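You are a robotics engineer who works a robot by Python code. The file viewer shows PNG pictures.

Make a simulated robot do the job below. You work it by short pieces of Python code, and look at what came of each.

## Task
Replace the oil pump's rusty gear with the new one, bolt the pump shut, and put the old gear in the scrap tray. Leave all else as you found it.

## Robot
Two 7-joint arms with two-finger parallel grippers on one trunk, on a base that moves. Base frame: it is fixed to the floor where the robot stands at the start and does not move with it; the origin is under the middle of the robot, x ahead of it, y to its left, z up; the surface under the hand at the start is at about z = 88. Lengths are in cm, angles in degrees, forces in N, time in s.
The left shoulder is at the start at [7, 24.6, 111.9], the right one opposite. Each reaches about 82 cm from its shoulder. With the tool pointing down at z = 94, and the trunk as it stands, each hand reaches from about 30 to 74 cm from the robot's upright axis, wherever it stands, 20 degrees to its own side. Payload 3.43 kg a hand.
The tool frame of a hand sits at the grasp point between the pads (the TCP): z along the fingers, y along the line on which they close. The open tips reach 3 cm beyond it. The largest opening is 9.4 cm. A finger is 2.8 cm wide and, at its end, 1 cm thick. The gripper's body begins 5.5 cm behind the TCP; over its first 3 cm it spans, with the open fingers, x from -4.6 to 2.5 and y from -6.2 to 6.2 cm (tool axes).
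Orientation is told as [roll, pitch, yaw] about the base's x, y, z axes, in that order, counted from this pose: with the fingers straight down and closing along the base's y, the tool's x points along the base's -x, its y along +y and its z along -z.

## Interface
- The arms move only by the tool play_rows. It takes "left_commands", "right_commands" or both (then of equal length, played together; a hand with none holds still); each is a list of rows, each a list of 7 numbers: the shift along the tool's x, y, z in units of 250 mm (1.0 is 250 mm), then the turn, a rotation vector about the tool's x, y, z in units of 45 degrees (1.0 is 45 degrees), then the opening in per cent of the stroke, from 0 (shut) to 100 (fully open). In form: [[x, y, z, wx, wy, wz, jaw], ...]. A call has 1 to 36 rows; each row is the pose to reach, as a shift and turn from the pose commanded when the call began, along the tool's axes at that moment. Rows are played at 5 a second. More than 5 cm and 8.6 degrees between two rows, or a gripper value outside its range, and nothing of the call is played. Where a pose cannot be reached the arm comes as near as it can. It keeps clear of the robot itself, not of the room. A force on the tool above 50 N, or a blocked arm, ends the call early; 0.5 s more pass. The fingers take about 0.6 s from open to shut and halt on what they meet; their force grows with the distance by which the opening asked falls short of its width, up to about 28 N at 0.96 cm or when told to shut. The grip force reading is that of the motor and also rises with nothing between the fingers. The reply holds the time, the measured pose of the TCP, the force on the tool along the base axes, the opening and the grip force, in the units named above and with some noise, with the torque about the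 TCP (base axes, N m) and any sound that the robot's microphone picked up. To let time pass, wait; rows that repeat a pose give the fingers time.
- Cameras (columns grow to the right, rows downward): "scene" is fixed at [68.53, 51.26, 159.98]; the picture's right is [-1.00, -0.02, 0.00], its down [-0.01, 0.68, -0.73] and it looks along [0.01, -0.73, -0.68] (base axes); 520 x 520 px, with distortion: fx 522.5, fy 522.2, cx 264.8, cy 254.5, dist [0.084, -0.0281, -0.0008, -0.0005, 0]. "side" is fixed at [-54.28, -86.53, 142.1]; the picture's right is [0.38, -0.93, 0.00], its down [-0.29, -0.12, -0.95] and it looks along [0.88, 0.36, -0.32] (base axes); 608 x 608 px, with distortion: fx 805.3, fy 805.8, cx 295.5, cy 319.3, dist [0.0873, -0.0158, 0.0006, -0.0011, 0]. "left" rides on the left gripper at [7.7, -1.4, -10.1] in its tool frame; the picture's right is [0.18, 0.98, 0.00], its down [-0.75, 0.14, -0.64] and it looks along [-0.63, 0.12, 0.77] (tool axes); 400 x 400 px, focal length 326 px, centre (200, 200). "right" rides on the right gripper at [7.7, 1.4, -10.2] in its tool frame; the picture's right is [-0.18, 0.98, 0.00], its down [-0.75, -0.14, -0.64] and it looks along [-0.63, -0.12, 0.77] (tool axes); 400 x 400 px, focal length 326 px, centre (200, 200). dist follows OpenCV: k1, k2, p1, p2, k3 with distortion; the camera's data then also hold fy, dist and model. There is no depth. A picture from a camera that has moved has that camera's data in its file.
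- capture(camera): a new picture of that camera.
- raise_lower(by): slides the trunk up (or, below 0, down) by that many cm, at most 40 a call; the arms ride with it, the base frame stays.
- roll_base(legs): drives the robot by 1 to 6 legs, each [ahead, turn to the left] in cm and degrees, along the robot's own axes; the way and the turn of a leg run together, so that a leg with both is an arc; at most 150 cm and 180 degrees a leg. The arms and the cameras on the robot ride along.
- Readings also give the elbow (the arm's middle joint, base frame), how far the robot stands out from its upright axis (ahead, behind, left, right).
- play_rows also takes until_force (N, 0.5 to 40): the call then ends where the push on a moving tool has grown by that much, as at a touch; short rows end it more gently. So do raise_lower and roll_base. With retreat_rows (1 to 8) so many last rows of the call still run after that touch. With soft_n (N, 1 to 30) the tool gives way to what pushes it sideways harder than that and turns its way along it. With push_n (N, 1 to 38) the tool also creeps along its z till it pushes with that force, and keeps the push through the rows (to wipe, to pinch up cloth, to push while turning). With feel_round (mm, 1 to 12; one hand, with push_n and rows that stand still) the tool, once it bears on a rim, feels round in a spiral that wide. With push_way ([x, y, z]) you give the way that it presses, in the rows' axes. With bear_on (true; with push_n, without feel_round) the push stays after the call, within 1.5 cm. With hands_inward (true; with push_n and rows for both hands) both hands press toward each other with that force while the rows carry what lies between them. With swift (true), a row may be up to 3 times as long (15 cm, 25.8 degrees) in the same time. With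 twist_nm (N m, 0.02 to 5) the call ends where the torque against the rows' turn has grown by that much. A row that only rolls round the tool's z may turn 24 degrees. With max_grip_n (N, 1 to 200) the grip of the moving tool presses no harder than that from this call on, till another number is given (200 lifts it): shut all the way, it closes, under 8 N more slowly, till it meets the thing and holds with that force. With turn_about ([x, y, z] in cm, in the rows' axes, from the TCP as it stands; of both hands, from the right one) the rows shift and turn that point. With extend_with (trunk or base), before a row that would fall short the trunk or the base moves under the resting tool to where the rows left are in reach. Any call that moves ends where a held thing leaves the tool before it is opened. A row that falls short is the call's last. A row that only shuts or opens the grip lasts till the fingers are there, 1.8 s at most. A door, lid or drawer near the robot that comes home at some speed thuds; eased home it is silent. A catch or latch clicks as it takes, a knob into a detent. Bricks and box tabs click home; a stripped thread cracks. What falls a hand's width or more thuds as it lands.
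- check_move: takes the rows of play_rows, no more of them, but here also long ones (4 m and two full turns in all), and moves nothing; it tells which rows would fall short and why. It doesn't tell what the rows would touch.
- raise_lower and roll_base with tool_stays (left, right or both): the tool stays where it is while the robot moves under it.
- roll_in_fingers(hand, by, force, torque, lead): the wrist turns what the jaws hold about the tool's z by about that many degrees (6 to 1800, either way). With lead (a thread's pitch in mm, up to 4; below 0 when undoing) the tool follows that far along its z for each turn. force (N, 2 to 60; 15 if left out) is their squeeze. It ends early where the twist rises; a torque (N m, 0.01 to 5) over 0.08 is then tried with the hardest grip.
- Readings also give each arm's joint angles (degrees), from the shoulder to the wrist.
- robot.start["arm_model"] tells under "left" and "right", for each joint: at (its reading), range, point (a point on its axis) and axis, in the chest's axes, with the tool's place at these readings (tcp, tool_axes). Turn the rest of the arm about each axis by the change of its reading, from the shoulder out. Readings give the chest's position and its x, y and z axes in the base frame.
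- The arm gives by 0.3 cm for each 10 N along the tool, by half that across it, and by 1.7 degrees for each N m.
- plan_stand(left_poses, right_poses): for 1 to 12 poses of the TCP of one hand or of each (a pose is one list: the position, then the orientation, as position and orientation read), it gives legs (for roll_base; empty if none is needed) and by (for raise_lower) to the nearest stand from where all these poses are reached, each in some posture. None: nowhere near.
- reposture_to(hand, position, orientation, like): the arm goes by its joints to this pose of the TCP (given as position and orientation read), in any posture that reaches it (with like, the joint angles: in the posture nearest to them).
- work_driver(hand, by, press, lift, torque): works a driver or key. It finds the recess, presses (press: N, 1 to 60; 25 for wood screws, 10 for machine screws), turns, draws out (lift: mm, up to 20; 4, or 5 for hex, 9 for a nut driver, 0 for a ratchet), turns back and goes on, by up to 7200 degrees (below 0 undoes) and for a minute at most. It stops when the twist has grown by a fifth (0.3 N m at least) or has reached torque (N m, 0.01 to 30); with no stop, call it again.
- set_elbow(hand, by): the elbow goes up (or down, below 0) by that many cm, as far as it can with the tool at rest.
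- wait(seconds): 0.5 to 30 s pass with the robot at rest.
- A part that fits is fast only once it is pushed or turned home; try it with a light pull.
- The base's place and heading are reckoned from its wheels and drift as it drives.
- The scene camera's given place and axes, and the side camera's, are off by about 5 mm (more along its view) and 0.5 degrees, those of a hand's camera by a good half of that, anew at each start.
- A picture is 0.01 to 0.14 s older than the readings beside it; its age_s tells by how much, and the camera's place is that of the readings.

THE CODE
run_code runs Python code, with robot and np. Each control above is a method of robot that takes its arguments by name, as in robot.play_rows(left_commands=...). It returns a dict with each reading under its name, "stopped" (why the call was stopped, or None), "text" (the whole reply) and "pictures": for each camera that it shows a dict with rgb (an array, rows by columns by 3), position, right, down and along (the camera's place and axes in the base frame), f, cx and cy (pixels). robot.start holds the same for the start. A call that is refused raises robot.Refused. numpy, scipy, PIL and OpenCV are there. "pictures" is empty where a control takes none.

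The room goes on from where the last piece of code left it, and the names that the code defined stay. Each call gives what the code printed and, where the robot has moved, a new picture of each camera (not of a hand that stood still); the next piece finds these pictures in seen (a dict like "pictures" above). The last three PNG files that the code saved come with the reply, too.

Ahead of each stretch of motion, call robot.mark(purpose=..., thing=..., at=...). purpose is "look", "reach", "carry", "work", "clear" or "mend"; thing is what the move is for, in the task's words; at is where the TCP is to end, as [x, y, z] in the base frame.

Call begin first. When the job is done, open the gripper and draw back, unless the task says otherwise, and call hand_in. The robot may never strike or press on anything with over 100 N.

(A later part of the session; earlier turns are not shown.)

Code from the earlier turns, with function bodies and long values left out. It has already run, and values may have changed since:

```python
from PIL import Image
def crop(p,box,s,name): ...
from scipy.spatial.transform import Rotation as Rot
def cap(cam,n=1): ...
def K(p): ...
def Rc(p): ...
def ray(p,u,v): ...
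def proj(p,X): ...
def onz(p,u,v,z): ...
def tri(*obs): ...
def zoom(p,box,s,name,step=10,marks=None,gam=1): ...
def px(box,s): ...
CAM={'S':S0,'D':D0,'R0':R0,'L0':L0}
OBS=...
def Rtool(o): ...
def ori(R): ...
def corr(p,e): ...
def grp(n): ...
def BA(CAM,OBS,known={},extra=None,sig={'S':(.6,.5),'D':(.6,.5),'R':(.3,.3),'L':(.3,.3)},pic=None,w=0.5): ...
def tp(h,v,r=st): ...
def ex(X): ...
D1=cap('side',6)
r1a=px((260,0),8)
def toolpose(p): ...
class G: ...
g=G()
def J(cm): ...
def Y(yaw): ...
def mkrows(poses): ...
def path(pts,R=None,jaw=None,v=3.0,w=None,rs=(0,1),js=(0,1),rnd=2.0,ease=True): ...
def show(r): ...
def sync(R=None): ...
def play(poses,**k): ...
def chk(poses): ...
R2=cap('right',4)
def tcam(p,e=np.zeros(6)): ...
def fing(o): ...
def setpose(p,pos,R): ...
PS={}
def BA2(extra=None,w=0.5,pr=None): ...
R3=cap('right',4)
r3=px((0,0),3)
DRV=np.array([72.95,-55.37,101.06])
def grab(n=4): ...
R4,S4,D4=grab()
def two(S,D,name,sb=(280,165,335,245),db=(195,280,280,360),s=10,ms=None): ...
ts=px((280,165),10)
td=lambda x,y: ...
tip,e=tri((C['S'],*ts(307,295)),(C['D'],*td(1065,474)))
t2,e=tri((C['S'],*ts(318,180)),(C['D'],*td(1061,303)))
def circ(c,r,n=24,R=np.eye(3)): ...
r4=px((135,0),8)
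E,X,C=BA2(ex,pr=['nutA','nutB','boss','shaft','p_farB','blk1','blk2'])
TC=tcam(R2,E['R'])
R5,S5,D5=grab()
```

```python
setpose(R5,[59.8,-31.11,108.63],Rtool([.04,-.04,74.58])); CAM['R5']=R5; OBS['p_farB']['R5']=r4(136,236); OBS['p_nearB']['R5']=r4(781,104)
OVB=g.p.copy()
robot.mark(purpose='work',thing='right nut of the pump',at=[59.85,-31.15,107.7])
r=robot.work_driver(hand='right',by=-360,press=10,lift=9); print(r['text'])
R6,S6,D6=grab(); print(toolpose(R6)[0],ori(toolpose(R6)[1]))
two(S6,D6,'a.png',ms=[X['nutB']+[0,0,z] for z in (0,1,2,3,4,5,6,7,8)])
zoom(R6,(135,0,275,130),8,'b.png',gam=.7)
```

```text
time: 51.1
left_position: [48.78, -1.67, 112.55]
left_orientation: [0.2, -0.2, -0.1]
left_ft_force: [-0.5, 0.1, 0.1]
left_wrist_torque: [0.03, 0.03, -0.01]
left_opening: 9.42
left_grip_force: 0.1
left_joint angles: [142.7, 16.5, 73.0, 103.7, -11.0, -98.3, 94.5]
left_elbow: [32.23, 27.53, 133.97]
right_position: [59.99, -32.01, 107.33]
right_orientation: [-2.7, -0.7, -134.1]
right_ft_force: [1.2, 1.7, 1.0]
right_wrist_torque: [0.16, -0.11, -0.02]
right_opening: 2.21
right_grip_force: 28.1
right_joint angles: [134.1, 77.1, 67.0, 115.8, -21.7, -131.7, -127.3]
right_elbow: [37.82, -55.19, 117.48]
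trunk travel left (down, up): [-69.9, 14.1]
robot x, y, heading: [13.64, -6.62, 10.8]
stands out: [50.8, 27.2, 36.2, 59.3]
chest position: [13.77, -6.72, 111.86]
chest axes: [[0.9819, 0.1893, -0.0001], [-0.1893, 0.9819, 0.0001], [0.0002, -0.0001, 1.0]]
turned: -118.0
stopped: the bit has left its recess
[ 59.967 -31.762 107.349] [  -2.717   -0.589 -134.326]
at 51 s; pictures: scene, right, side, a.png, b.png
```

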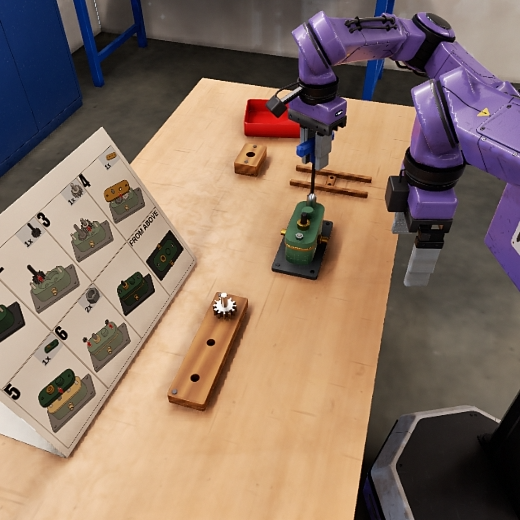

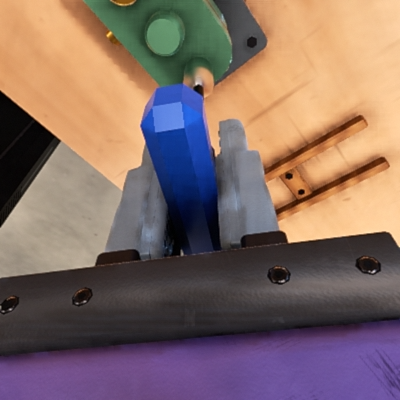

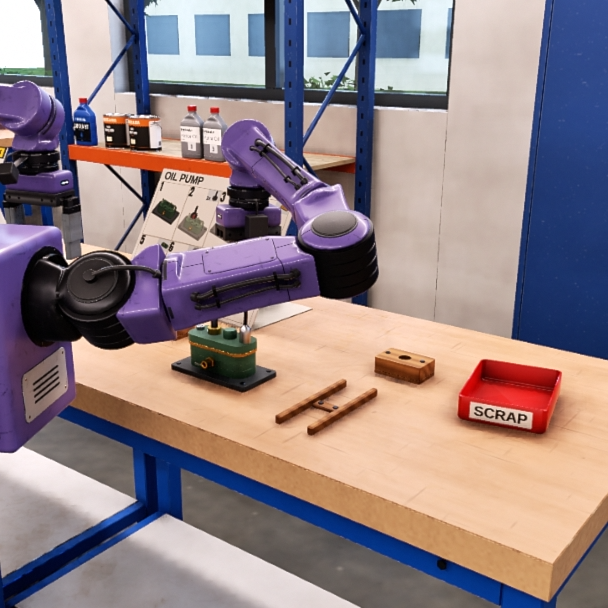

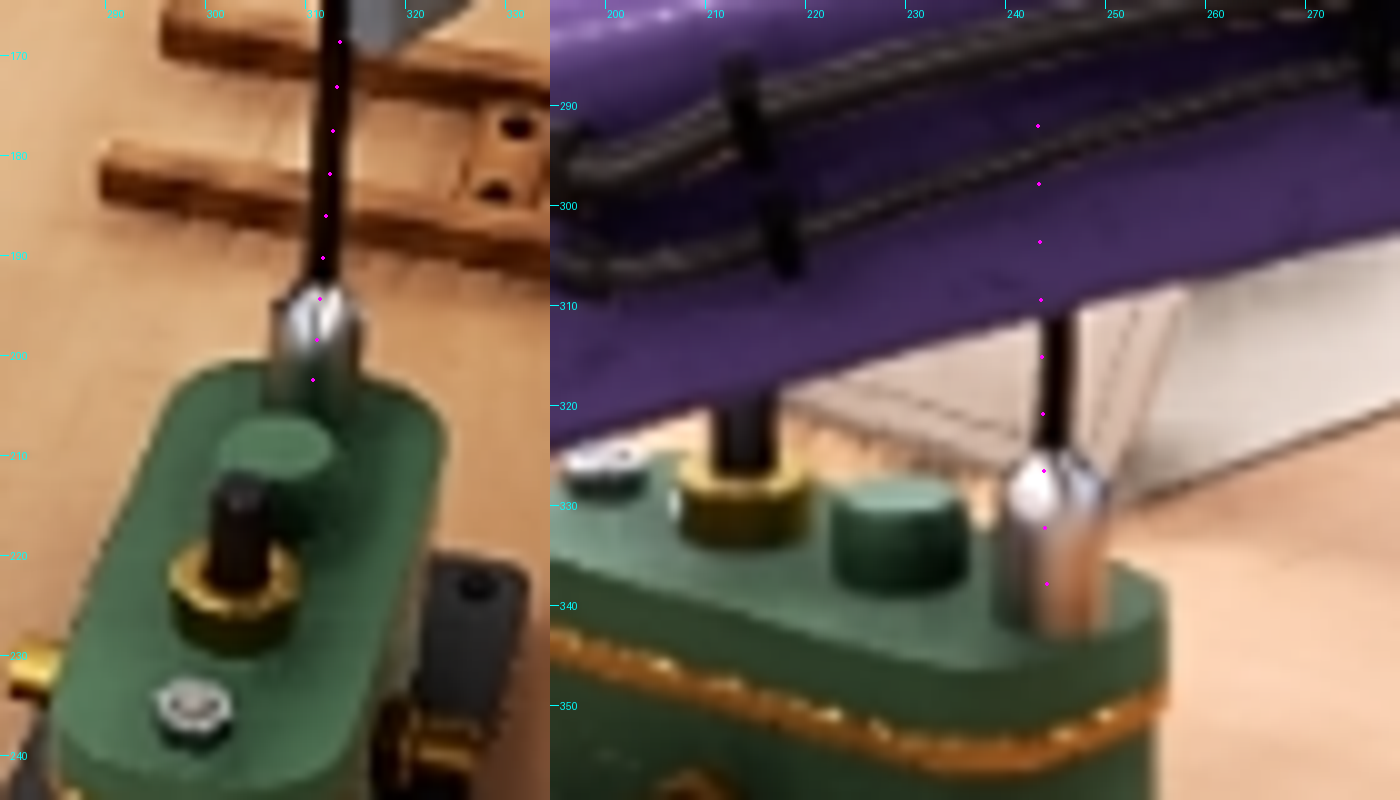

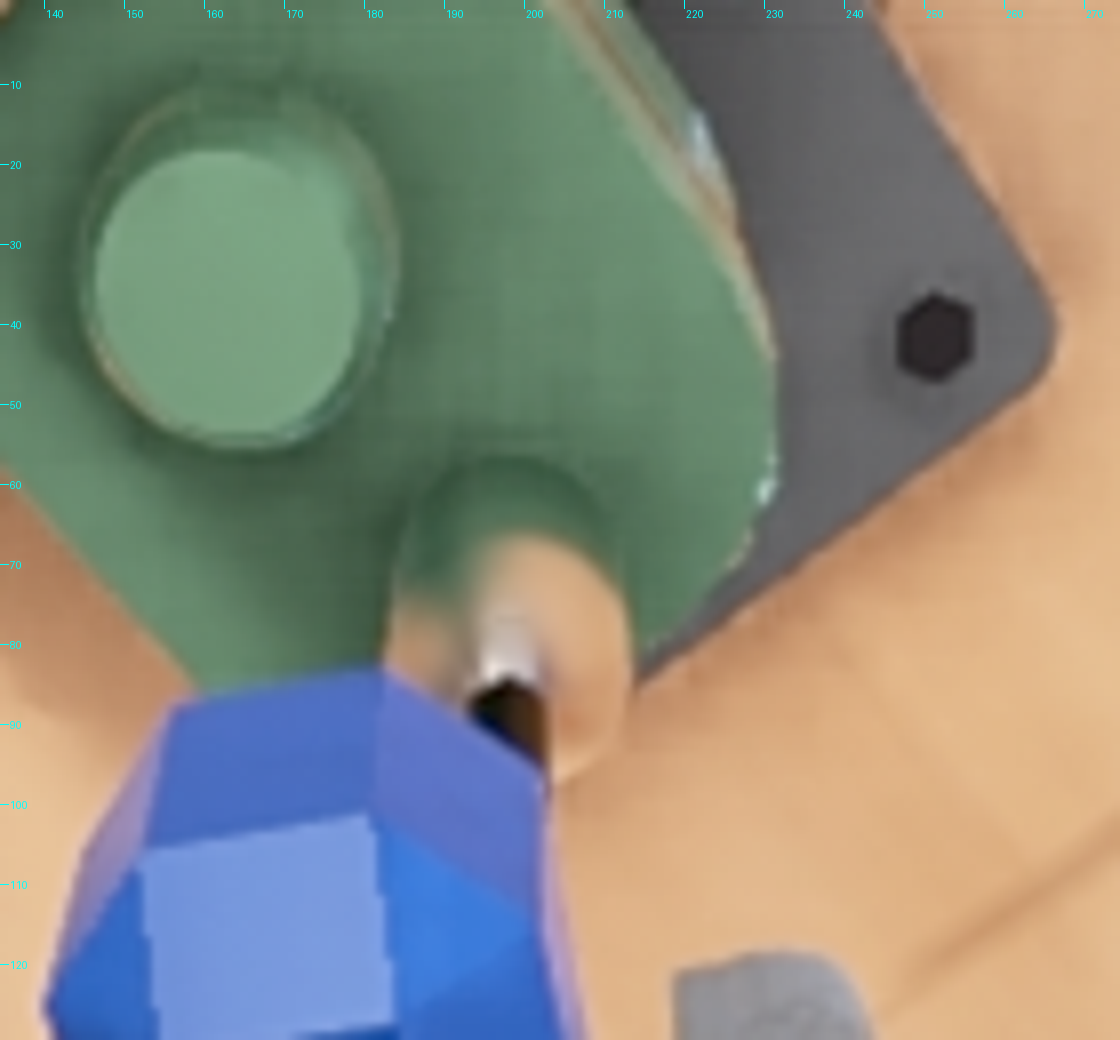

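```python
setpose(R6,[59.98,-31.88,107.34],Rtool([-2.71,-.62,-134.26])); CAM['R6']=R6; OBS['p_nearB']['R6']=r4(936,337); OBS['boss']['R6']=r4(229,293)
OBS['boss'].pop('R4')
zoom(R6,(255,105,400,230),8,'a.png')
E,X,C=BA2(ex,pr=['nutA','nutB','boss','shaft','p_farB','p_nearB','blk1','blk2']); TC=tcam(R2,E['R'])
print(proj(C['R6'],[X['rack1'],X['rack2'],X['r1near'],X['r2near'],X['nutB']-[0,0,.45]]))
zoom(R6,(170,45,230,105),16,'b.png',marks=proj(TC,circ([0.6,0,12.6],.98)+circ([0.5,0,10.6],.98)))
hexp=[onz(C['R1'],*r1a(*q),X['nutB'][2]) for q in [(700,205),(743,270),(704,352),(622,374),(580,308),(617,226)]]
print(np.array([[np.linalg.norm(h-X['nutB']),np.degrees(np.arctan2(*(h-X['nutB'])[[1,0]]))] for h in hexp]))
```

```text
nutA [ 62.684 -21.43   95.286] sd [0.128 0.124 0.143] {'S': 0.1, 'D': 0.2}
nutB [ 60.011 -31.21   95.292] sd [0.067 0.072 0.141] {'S': 0.1, 'D': 0.3, 'R1': 0.1}
shaft [ 61.82  -24.576  97.899] sd [0.127 0.123 0.153] {'S': 0.3, 'D': 0.3}
boss [ 60.77  -28.077  96.259] sd [0.064 0.062 0.133] {'S': 1.1, 'D': 0.5, 'R1': 1.1, 'R6': 1.1}
p_nearB [ 56.338 -32.488  88.826] sd [0.072 0.069 0.142] {'S': 0.6, 'D': 0.4, 'R4': 0.6, 'R5': 0.6, 'R6': 74.7}
p_farB [ 62.829 -34.282  88.842] sd [0.065 0.064 0.142] {'D': 0.2, 'R0': 0.2, 'R1': 0.6, 'R2': 0.4, 'R4': 0.3, 'R5': 0.4}
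blk1 [ 74.072 -52.187  90.986] sd [0.105 0.086 0.17 ] {'S': 0.1, 'D': 0.2, 'R1': 0.1}
blk2 [ 72.212 -58.704  91.054] sd [0.065 0.071 0.161] {'S': 0.2, 'D': 0.4, 'R1': 0.5, 'R2': 0.2, 'R3': 0.1}
R [ 0.133 -0.241 -0.499  0.518  0.162  0.363] [0.052 0.064 0.116 0.204 0.168 0.125] m [-0.389  0.189  0.415 -0.035  0.01   0.063]
R3 [ 0.017 -0.008  0.001 -0.003 -0.006  0.002]
R4 [ 0.066 -0.01  -0.015 -0.006 -0.045 -0.   ]
R5 [ 0.05  -0.058 -0.026 -0.036 -0.032 -0.003]
R6 [-0.023 -0.01   0.022 -0.003  0.119 -0.053]
[[291.963 173.856]
 [304.535 188.759]
 [218.673 203.314]
 [246.72  231.16 ]
 [199.962  68.263]]
[[   0.784  167.152]
 [   0.8    103.933]
 [   0.841   47.702]
 [   0.798  -10.398]
 [   0.759  -76.664]
 [   0.813 -134.377]]
at 51 s; pictures: a.png, b.png
```

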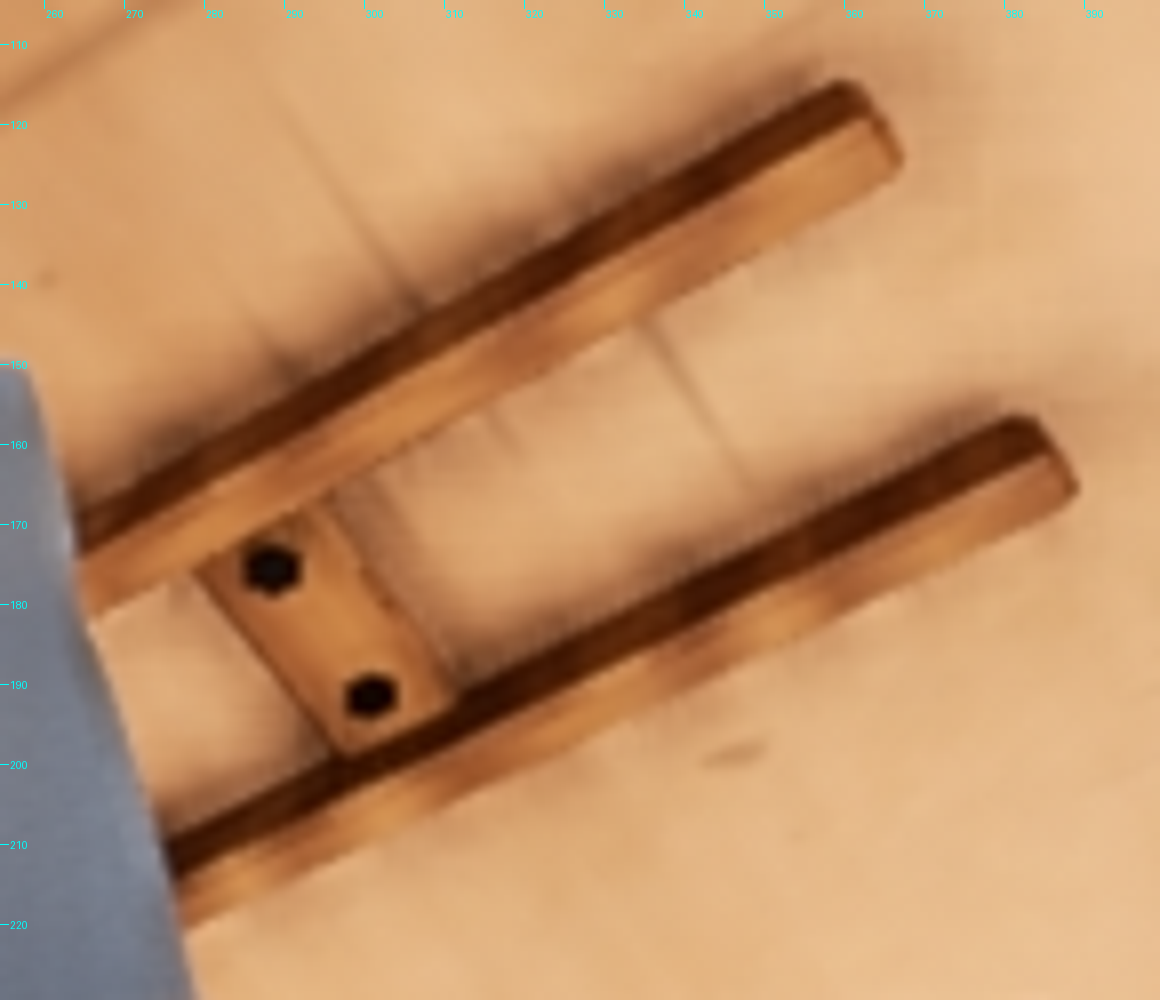

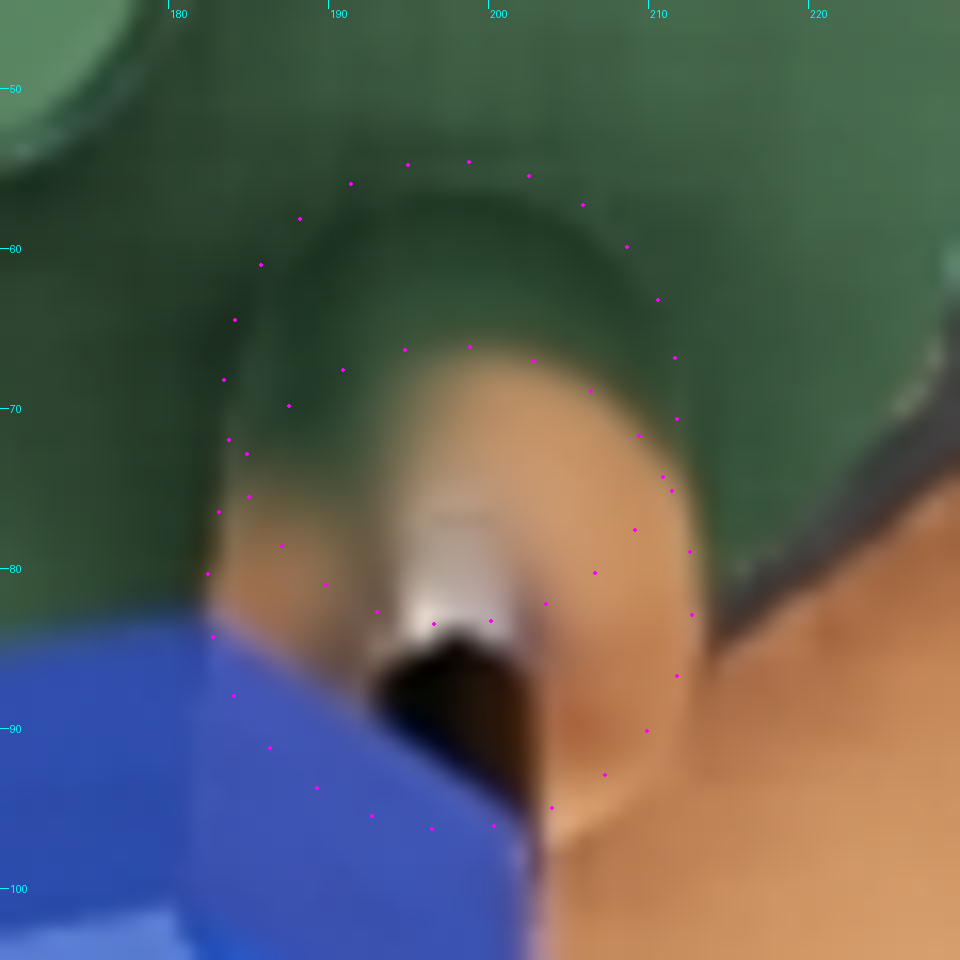

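```python
OBS['p_farB']['R6']=OBS['p_nearB'].pop('R6')
r6=px((255,105),8); OBS['rack1']['R6']=r6(272,568); OBS['rack2']['R6']=r6(372,696); OBS['r1far']['R6']=r6(884,141); OBS['r2far']['R6']=r6(1062,474)
PS['R6']=.1
E,X,C=BA2(ex); TC=tcam(R2,E['R'])
print(R6['tR'].T@(X['nutB']-[0,0,.45]-R6['tp']))
zoom(R6,(170,45,230,105),16,'b.png',marks=proj(C['R6'],circ(X['nutB']-[0,0,.45],.98)))
```

```text
nutA [ 62.616 -21.439  95.218] sd [0.122 0.123 0.139] {'S': 0.1, 'D': 0.1}
nutB [ 59.943 -31.224  95.221] sd [0.064 0.071 0.137] {'S': 0.1, 'D': 0.2, 'R1': 0.1}
shaft [ 61.762 -24.587  97.83 ] sd [0.122 0.122 0.149] {'S': 0.4, 'D': 0.3}
boss [ 60.827 -28.022  96.067] sd [0.059 0.064 0.126] {'S': 0.1, 'D': 0.2, 'R1': 0.2, 'R6': 0.1}
p_nearA [ 59.959 -18.318  88.851] sd [0.12  0.122 0.136] {'S': 0.4, 'D': 0.5, 'L0': 0.1}
p_nearB [ 56.066 -32.526  88.853] sd [0.059 0.062 0.136] {'S': 0.3, 'D': 0.1, 'R4': 0.1, 'R5': 0.0}
p_farB [ 62.631 -34.329  88.853] sd [0.051 0.055 0.135] {'D': 0.2, 'R0': 0.4, 'R1': 0.1, 'R2': 0.4, 'R4': 0.1, 'R5': 0.1, 'R6': 0.4}
rack1 [ 54.64  -46.889  88.481] sd [0.07  0.075 0.144] {'S': 0.2, 'D': 0.5, 'R0': 0.4, 'R6': 0.3}
rack2 [ 53.914 -49.608  88.471] sd [0.073 0.077 0.145] {'S': 0.4, 'D': 0.2, 'R0': 0.2, 'R6': 0.2}
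blk1 [ 73.903 -52.188  90.832] sd [0.099 0.082 0.165] {'S': 0.1, 'D': 0.2, 'R1': 0.1}
blk2 [ 72.11  -58.706  90.853] sd [0.062 0.067 0.154] {'S': 0.2, 'D': 0.3, 'R1': 0.3, 'R2': 0.1, 'R3': 0.1}
blkhole [ 73.028 -55.434  90.699] sd [0.138 0.113 0.169] {'S': 0.1, 'D': 0.0}
hole1 [77.495 -0.879 89.697] sd [0.177 0.167 0.194] {'S': 0.1, 'D': 0.3, 'L0': 0.2}
hole2 [79.319  5.89  89.694] sd [0.199 0.19  0.195] {'S': 0.1, 'D': 0.1}
bs1 [82.072  8.428 89.88 ] sd [0.214 0.201 0.228] {'S': 0.1, 'D': 0.2}
bs2 [ 76.752 -11.184  89.862] sd [0.154 0.143 0.179] {'S': 0.1, 'D': 0.1, 'L0': 0.1}
geartop [75.693 -7.614 93.866] sd [0.161 0.162 0.181] {'S': 0.1, 'D': 0.2}
r1near [ 46.536 -43.066  88.924] sd [0.092 0.093 0.138] {'S': 0.3, 'D': 0.4, 'R0': 0.4}
r2near [ 44.919 -48.784  88.922] sd [0.096 0.097 0.158] {'S': 0.2, 'D': 0.2, 'R0': 0.1}
r1far [ 63.678 -47.714  88.916] sd [0.054 0.061 0.133] {'S': 0.1, 'D': 0.4, 'R0': 0.2, 'R1': 0.4, 'R2': 0.5, 'R6': 0.3}
r2far [ 62.11  -53.485  88.98 ] sd [0.058 0.064 0.136] {'S': 0.1, 'D': 0.2, 'R0': 0.1, 'R1': 0.4, 'R2': 0.2, 'R6': 0.3}
R [-0.002 -0.094 -0.483 -0.005 -0.275  0.167] [0.043 0.052 0.113 0.153 0.14  0.114] m [-0.304  0.009  0.358 -0.045  0.009  0.061]
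R3 [-0.04  -0.015 -0.008 -0.004  0.014 -0.004]
R4 [ 0.034  0.019  0.005  0.014 -0.025  0.001]
R5 [ 0.007 -0.033 -0.005 -0.022 -0.004 -0.003]
R6 [ 0.069  0.03   0.073 -0.018 -0.017  0.068]
[ 0.58   0.11  12.573]
at 51 s; pictures: b.png
```

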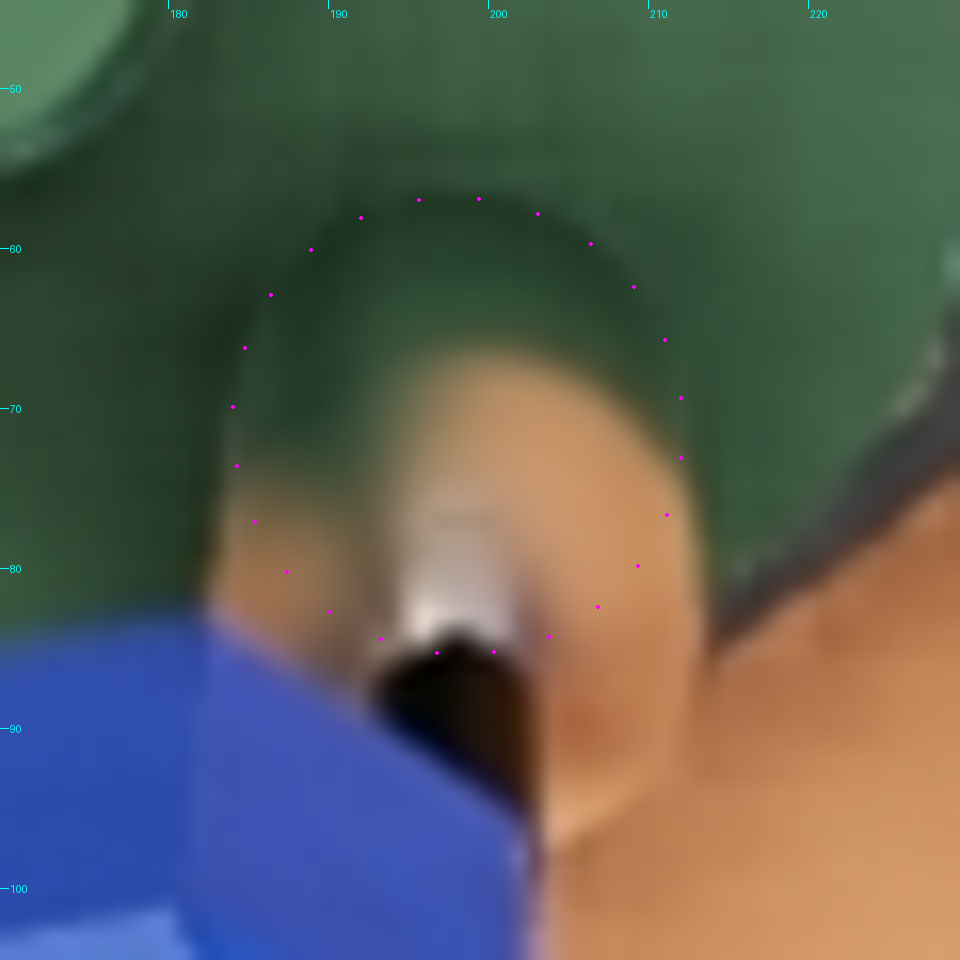

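```python
NB=np.array([59.95,-31.22]); NA=np.array([62.62,-21.44])
g.p=np.array([60.02,-31.88,107.37]); g.R=Rtool([-2.95,-.45,-134.2])
robot.mark(purpose='work',thing='right nut of the pump',at=[*NB,107.4])
r=play(path([np.r_[NB,107.4]+Y(250)@np.array([.12,.05,0])],Y(250),w=4,v=.2))
R7,S7,D7=grab()
two(S7,D7,'a.png',ms=[X['nutB']+[0,0,z] for z in (0,1,2,3,4,5,6,7,8)])
zoom(R7,(170,45,230,105),16,'b.png',marks=proj(TC,circ([0,0,12.6],.98)+circ([0,0,10.6],.98)))
```

```text
time: 53.2 | right_position: [59.96, -31.28, 107.33] | right_orientation: [-0.1, -1.4, -109.9] | right_ft_force: [-2.0, -2.9, 1.0] | right_wrist_torque: [-0.33, 0.22, -0.01] | right_opening: 2.21 | right_grip_force: 27.9 | right_joint angles: [131.7, 75.8, 69.7, 117.2, -23.7, -132.3, -149.0] | right joints allow a turn about the tool's z of: [340.0, -30.0] | chest position: [13.54, -6.69, 111.89] | 
  cmd [ 60.038 -31.124 107.4  ] [   0.    0. -110.] cam [ 59.906 -31.308 107.355] [  -0.106   -1.335 -110.019]
at 53 s; pictures: scene, right, side, a.png, b.png
```

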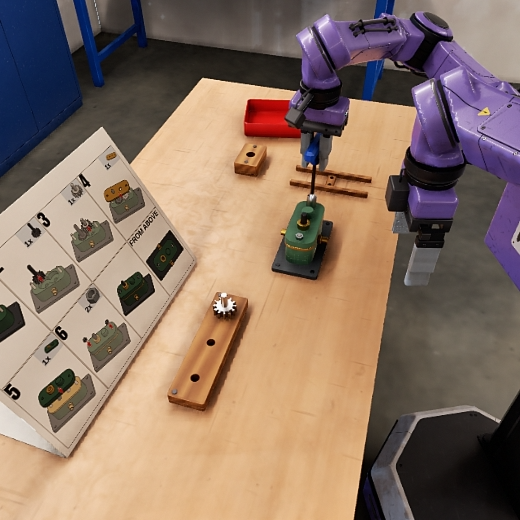

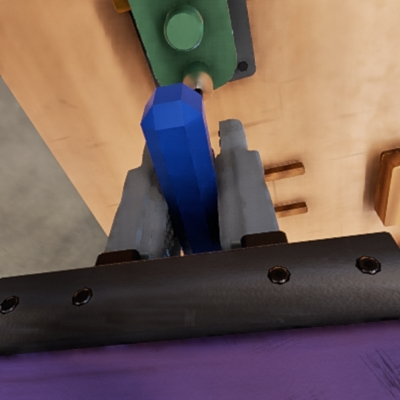

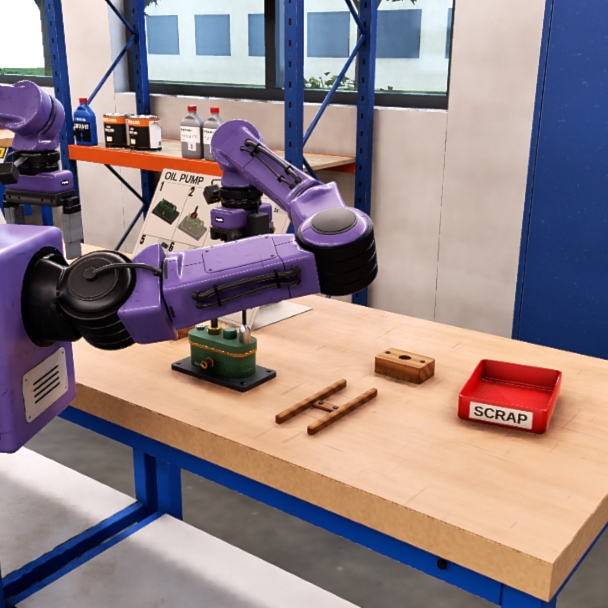

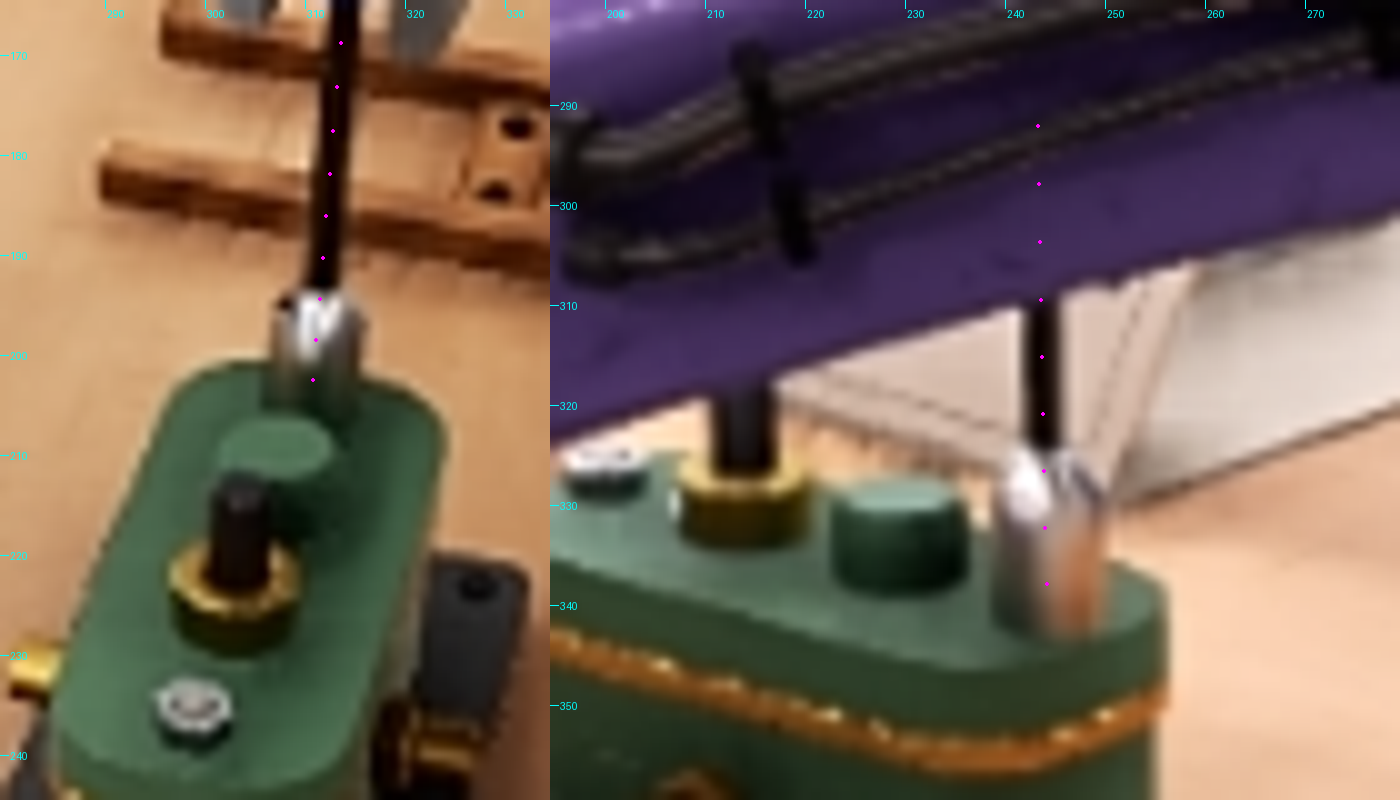

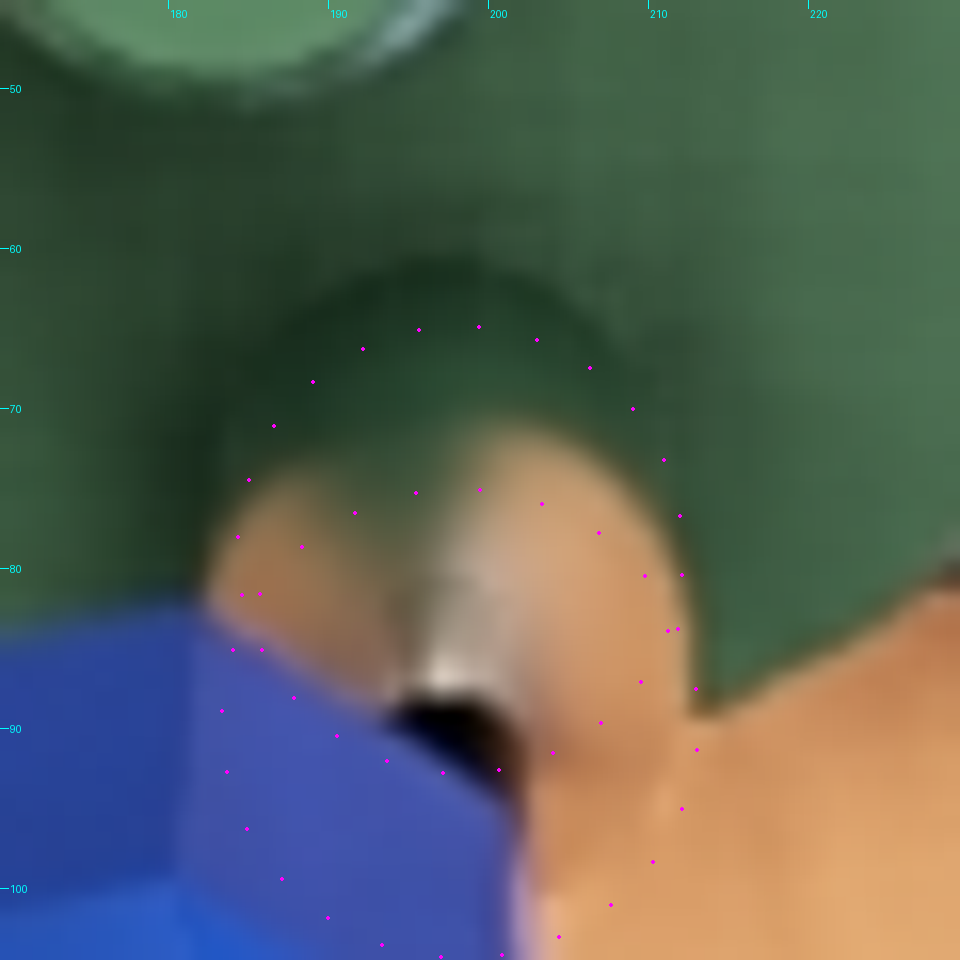

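```python
def meas(r):
    pc,Rm=toolpose(cap('right')); p=(pc+np.array(r['right_position']))/2
    R=Rot.from_matrix([Rm,Rm,Rtool(r['right_orientation'])]).mean().as_matrix(); return p,R
def sync(r):
    p,R=meas(r); F=np.array(r['right_ft_force']); T=np.array(r['right_wrist_torque'])
    g.p=p-F*[.015,.015,.03]; g.R=Rot.from_rotvec(-np.radians(1.7*T)).as_matrix()@R; print('sync',g.p,ori(g.R))
def play(poses,**k):
    r=robot.play_rows(right_commands=mkrows(poses),**k); g.last=r; show(r)
    g.jaw=poses[-1][2]; g.m=meas(r)
    if r['stopped'] or 'push_n' in k or 'soft_n' in k: sync(r)
    else: g.p,g.R=poses[-1][0],poses[-1][1]
    print('  cmd',g.p,ori(g.R),'meas',g.m[0],ori(g.m[1]))
    return r
def grab(n=4):
    R=cap('right',n); setpose(R,*g.m); return R,cap('scene',n),cap('side',n)
def spin(deg,dz=0,step=23,p0=None,R0_=None,jaw=None,ease=True):
    p0=g.p if p0 is None else p0; R0_=g.R if R0_ is None else R0_; jaw=g.jaw if jaw is None else jaw
    for n in range(1,37):
        sp=np.minimum(1,np.minimum(np.arange(n)+1,n-np.arange(n))/2) if ease else np.ones(n)
        if abs(deg)*sp.max()/sp.sum()<=step: break
    return [(p0-R0_[:,2]*dz*t,R0_@Rot.from_rotvec([0,0,-np.radians(deg)*t]).as_matrix(),jaw) for t in np.cumsum(sp)/sp.sum()]
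g.R=Rtool([.05,-.66,-110])
robot.mark(purpose='work',thing='right nut of the pump',at=[*NB,108.4])
p0=g.p.copy(); c=np.r_[NB,107.4]
ps=[(p0,Rtool([0,.2,-110]),0),(p0,Rtool([0,.9,-110]),0),(p0,Rtool([0,1.0,-110]),0),((p0+c)/2,Rtool([0,.4,-110]),0),(c+[0,0,.1],Y(-110),0),(c+[0,0,.6],Y(-110),0),(c+[0,0,1.0],Y(-110),0)]
r=play(ps)
r=play(spin(-300))
R8,S8,D8=grab()
two(S8,D8,'a.png',ms=[X['nutB']+[0,0,z] for z in (0,1,2,3,4,5,6,7,8)])
zoom(R8,(170,45,230,105),16,'b.png',marks=proj(TC,circ([0,0,12.6],.98)+circ([0,0,10.6],.98)))
```

```text
time: 54.9 | right_position: [59.8, -31.31, 108.38] | right_orientation: [0.0, 0.0, -109.5] | right_ft_force: [0.0, -1.5, -1.5] | right_wrist_torque: [0.0, -0.02, 0.0] | right_opening: 2.21 | right_grip_force: 27.9 | right_joint angles: [132.8, 76.1, 70.2, 116.8, -22.2, -132.7, -149.2] | right joints allow a turn about the tool's z of: [340.0, -30.0] | chest position: [13.68, -6.61, 111.97] | 
  cmd [ 59.95 -31.22 108.4 ] [   0.    0. -110.] meas [ 59.886 -31.262 108.403] [  -0.056   -0.018 -109.654]
time: 58.5 | right_position: [59.74, -31.13, 108.3] | right_orientation: [0.0, 0.0, -49.8] | right_ft_force: [0.5, -0.5, -1.0] | right_wrist_torque: [0.0, 0.01, 0.0] | right_opening: 2.21 | right_grip_force: 27.5 | right_joint angles: [155.1, 72.1, 45.3, 117.0, -24.2, -122.7, 142.5] | right joints allow a turn about the tool's z of: [30.0, -330.0] | chest position: [13.67, -6.61, 111.96] | 
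  cmd [ 59.95 -31.22 108.4 ] [  0.   0. -50.] meas [ 59.766 -31.039 108.251] [ -0.012   0.046 -49.849]
at 58 s; pictures: scene, right, side, a.png, b.png
```

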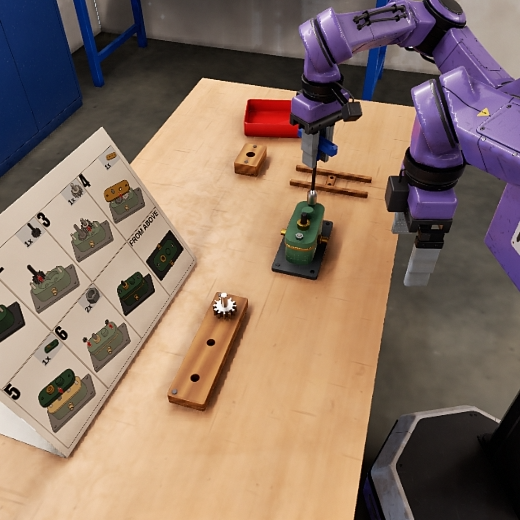

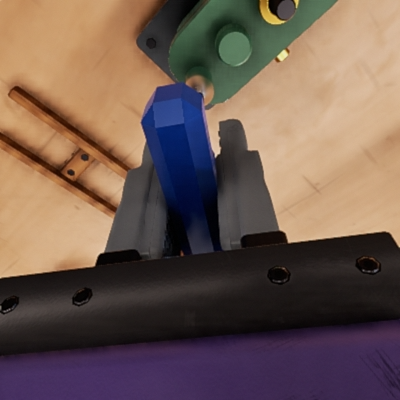

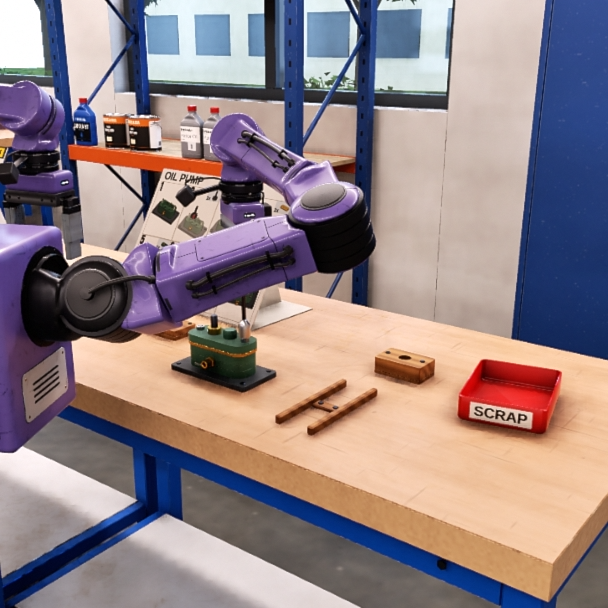

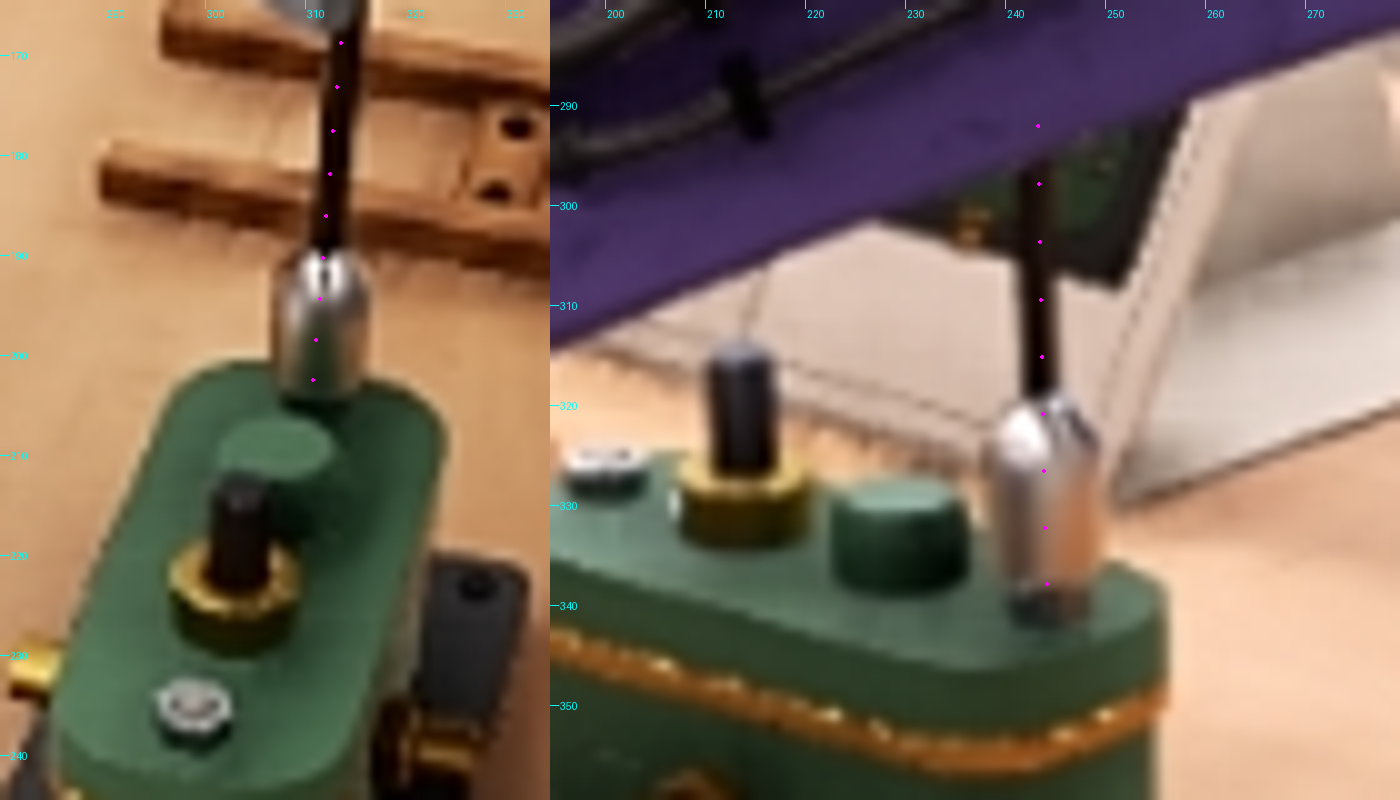

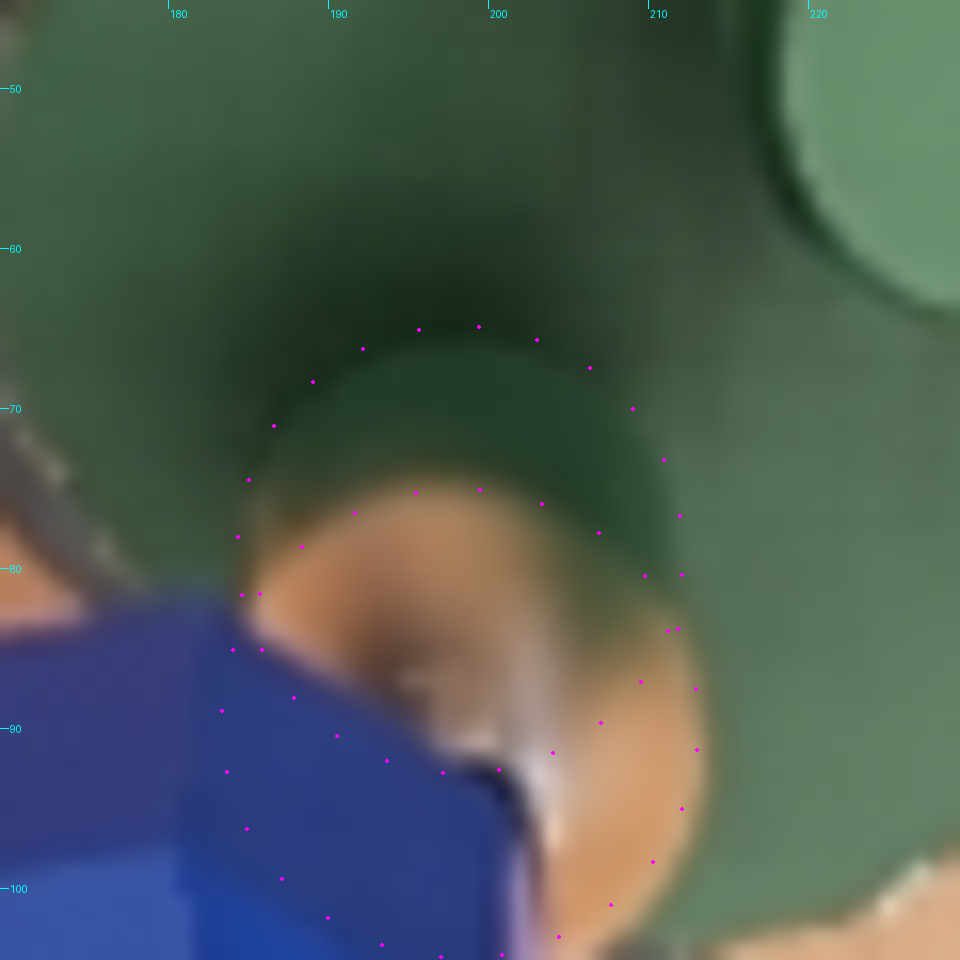

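```python
g.p=np.array([59.84,-31.18,108.35])
robot.mark(purpose='work',thing='right nut of the pump',at=[*NB,107.4])
r=play([(np.r_[NB,108.1],Y(-50),0),(np.r_[NB,107.75],Y(-50),0),(np.r_[NB,107.4],Y(-50),0)],until_force=7)
R9,S9,D9=grab()
two(S9,D9,'a.png',ms=[X['nutB']+[0,0,z] for z in (0,1,2,3,4,5,6,7,8)])
```

```text
time: 59.5 | right_position: [59.88, -31.23, 107.35] | right_orientation: [0.0, -0.1, -49.6] | right_ft_force: [0.5, 0.2, -0.7] | right_wrist_torque: [0.04, 0.01, 0.01] | right_opening: 2.21 | right_grip_force: 27.5 | right_joint angles: [154.3, 72.8, 44.9, 117.6, -25.9, -121.6, 141.8] | right joints allow a turn about the tool's z of: [40.0, -330.0] | chest position: [13.69, -6.63, 111.96] | 
  cmd [ 59.95 -31.22 107.4 ] [  0.   0. -50.] meas [ 59.889 -31.26  107.406] [  0.005   0.005 -49.719]
at 60 s; pictures: scene, right, side, a.png
```

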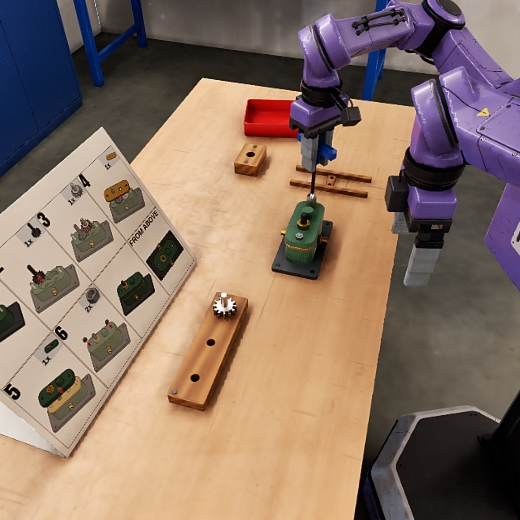

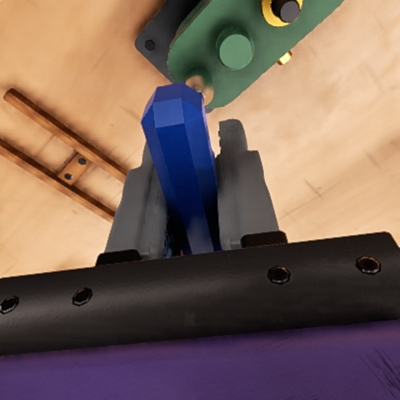

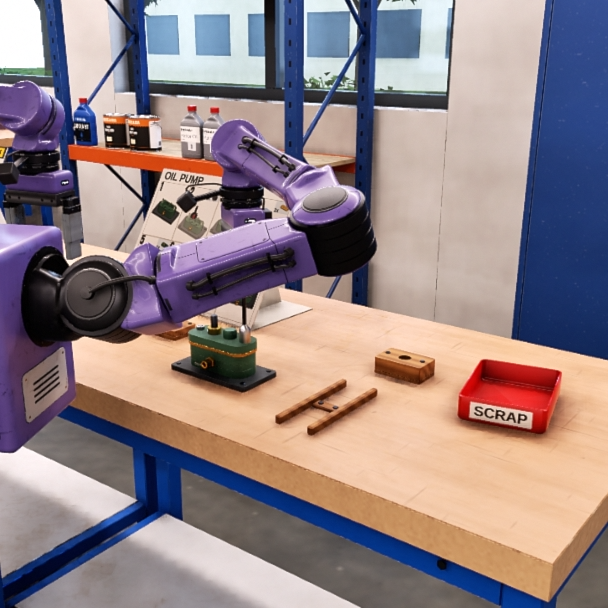

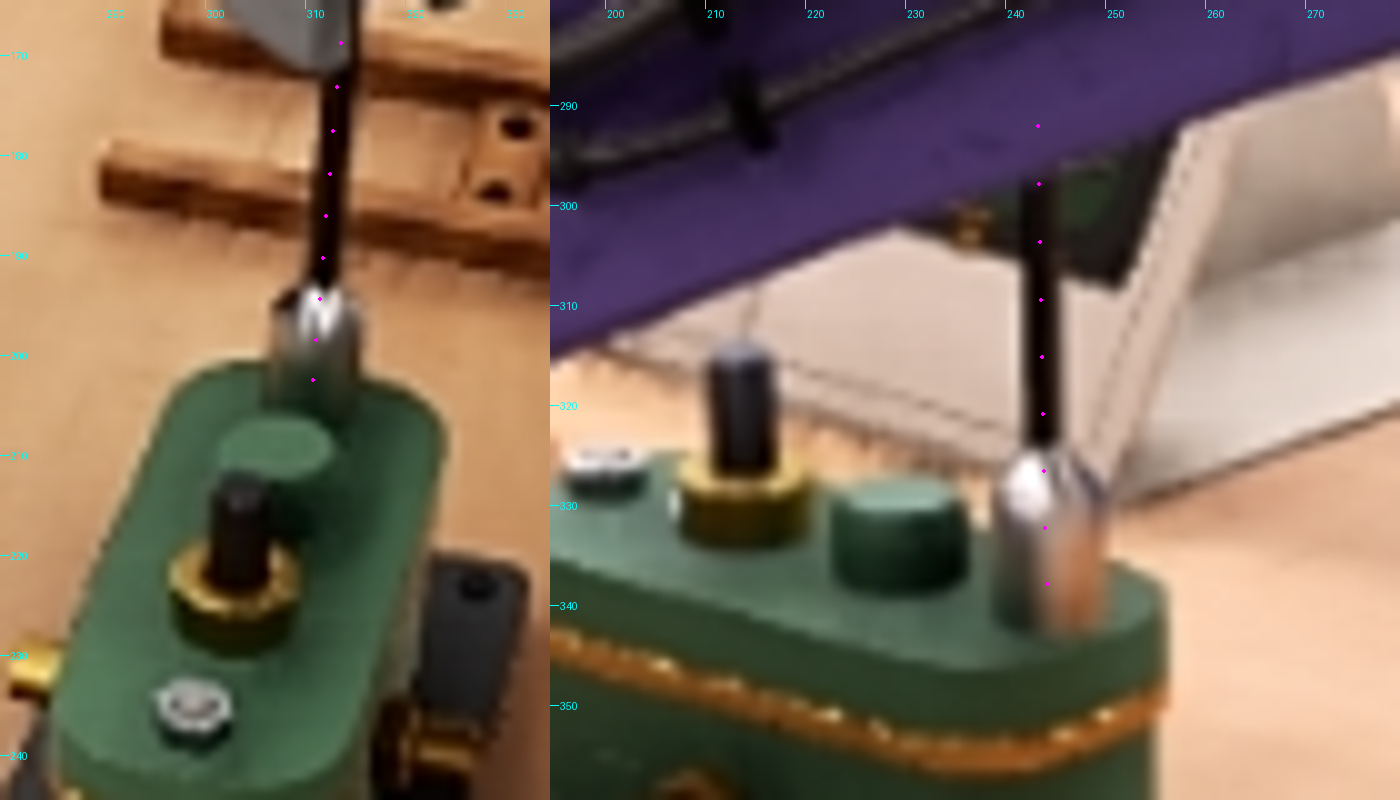

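```python
robot.mark(purpose='work',thing='right nut of the pump',at=[*NB,107.45])
r=play(spin(300,dz=.05),twist_nm=1.0)
if not r['stopped']:
    ps=[(g.p+[0,0,.5],g.R,0),(g.p+[0,0,1.2],g.R,0),(g.p+[0,0,1.9],g.R,0)]
    ps+=spin(-300,p0=ps[-1][0])
    r=play(ps)
R10,S10,D10=grab(6)
two(S10,D10,'a.png',ms=[X['nutB']+[0,0,z] for z in (0,1,2,3,4,5,6,7,8)])
def cmp(ps,box,s,name,**k):
    ims=[zoom(p,box,s,name,**k) for p in ps]; im=Image.new('RGB',(sum(i.width for i in ims),ims[0].height))
    for i,a in enumerate(ims): im.paste(a,(i*a.width,0))
    im.save(name)
cmp([D1,D10],(232,328,257,348),24,'b.png',step=2)
zoom(R10,(170,45,230,105),16,'c.png',gam=.7)
```

```text
time: 63.1 | right_position: [59.96, -31.19, 107.44] | right_orientation: [-0.2, -0.1, -110.1] | right_ft_force: [-0.8, 1.1, 1.0] | right_wrist_torque: [0.06, 0.15, 0.01] | right_opening: 2.21 | right_grip_force: 28.1 | right_joint angles: [116.5, 77.1, 86.7, 117.3, -22.2, -136.8, -144.9] | right joints allow a turn about the tool's z of: [340.0, -30.0] | chest position: [13.79, -6.52, 111.96] | 
  cmd [ 59.95 -31.22 107.45] [   0.    0. -110.] meas [ 59.957 -31.193 107.411] [  -0.199   -0.122 -110.211]
time: 67.2 | right_position: [60.03, -31.27, 109.29] | right_orientation: [-0.1, 0.1, -49.4] | right_ft_force: [0.2, -0.4, -1.6] | right_wrist_torque: [-0.01, 0.05, 0.05] | right_opening: 2.21 | right_grip_force: 28.3 | right_joint angles: [155.8, 71.0, 45.5, 115.4, -22.2, -123.9, 142.2] | right joints allow a turn about the tool's z of: [30.0, -350.0] | chest position: [13.84, -6.68, 111.88] | 
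  cmd [ 59.95 -31.22 109.35] [  0.   0. -50.] meas [ 60.034 -31.244 109.279] [ -0.071   0.149 -49.531]
at 67 s; pictures: scene, right, side, a.png, b.png, c.png
```

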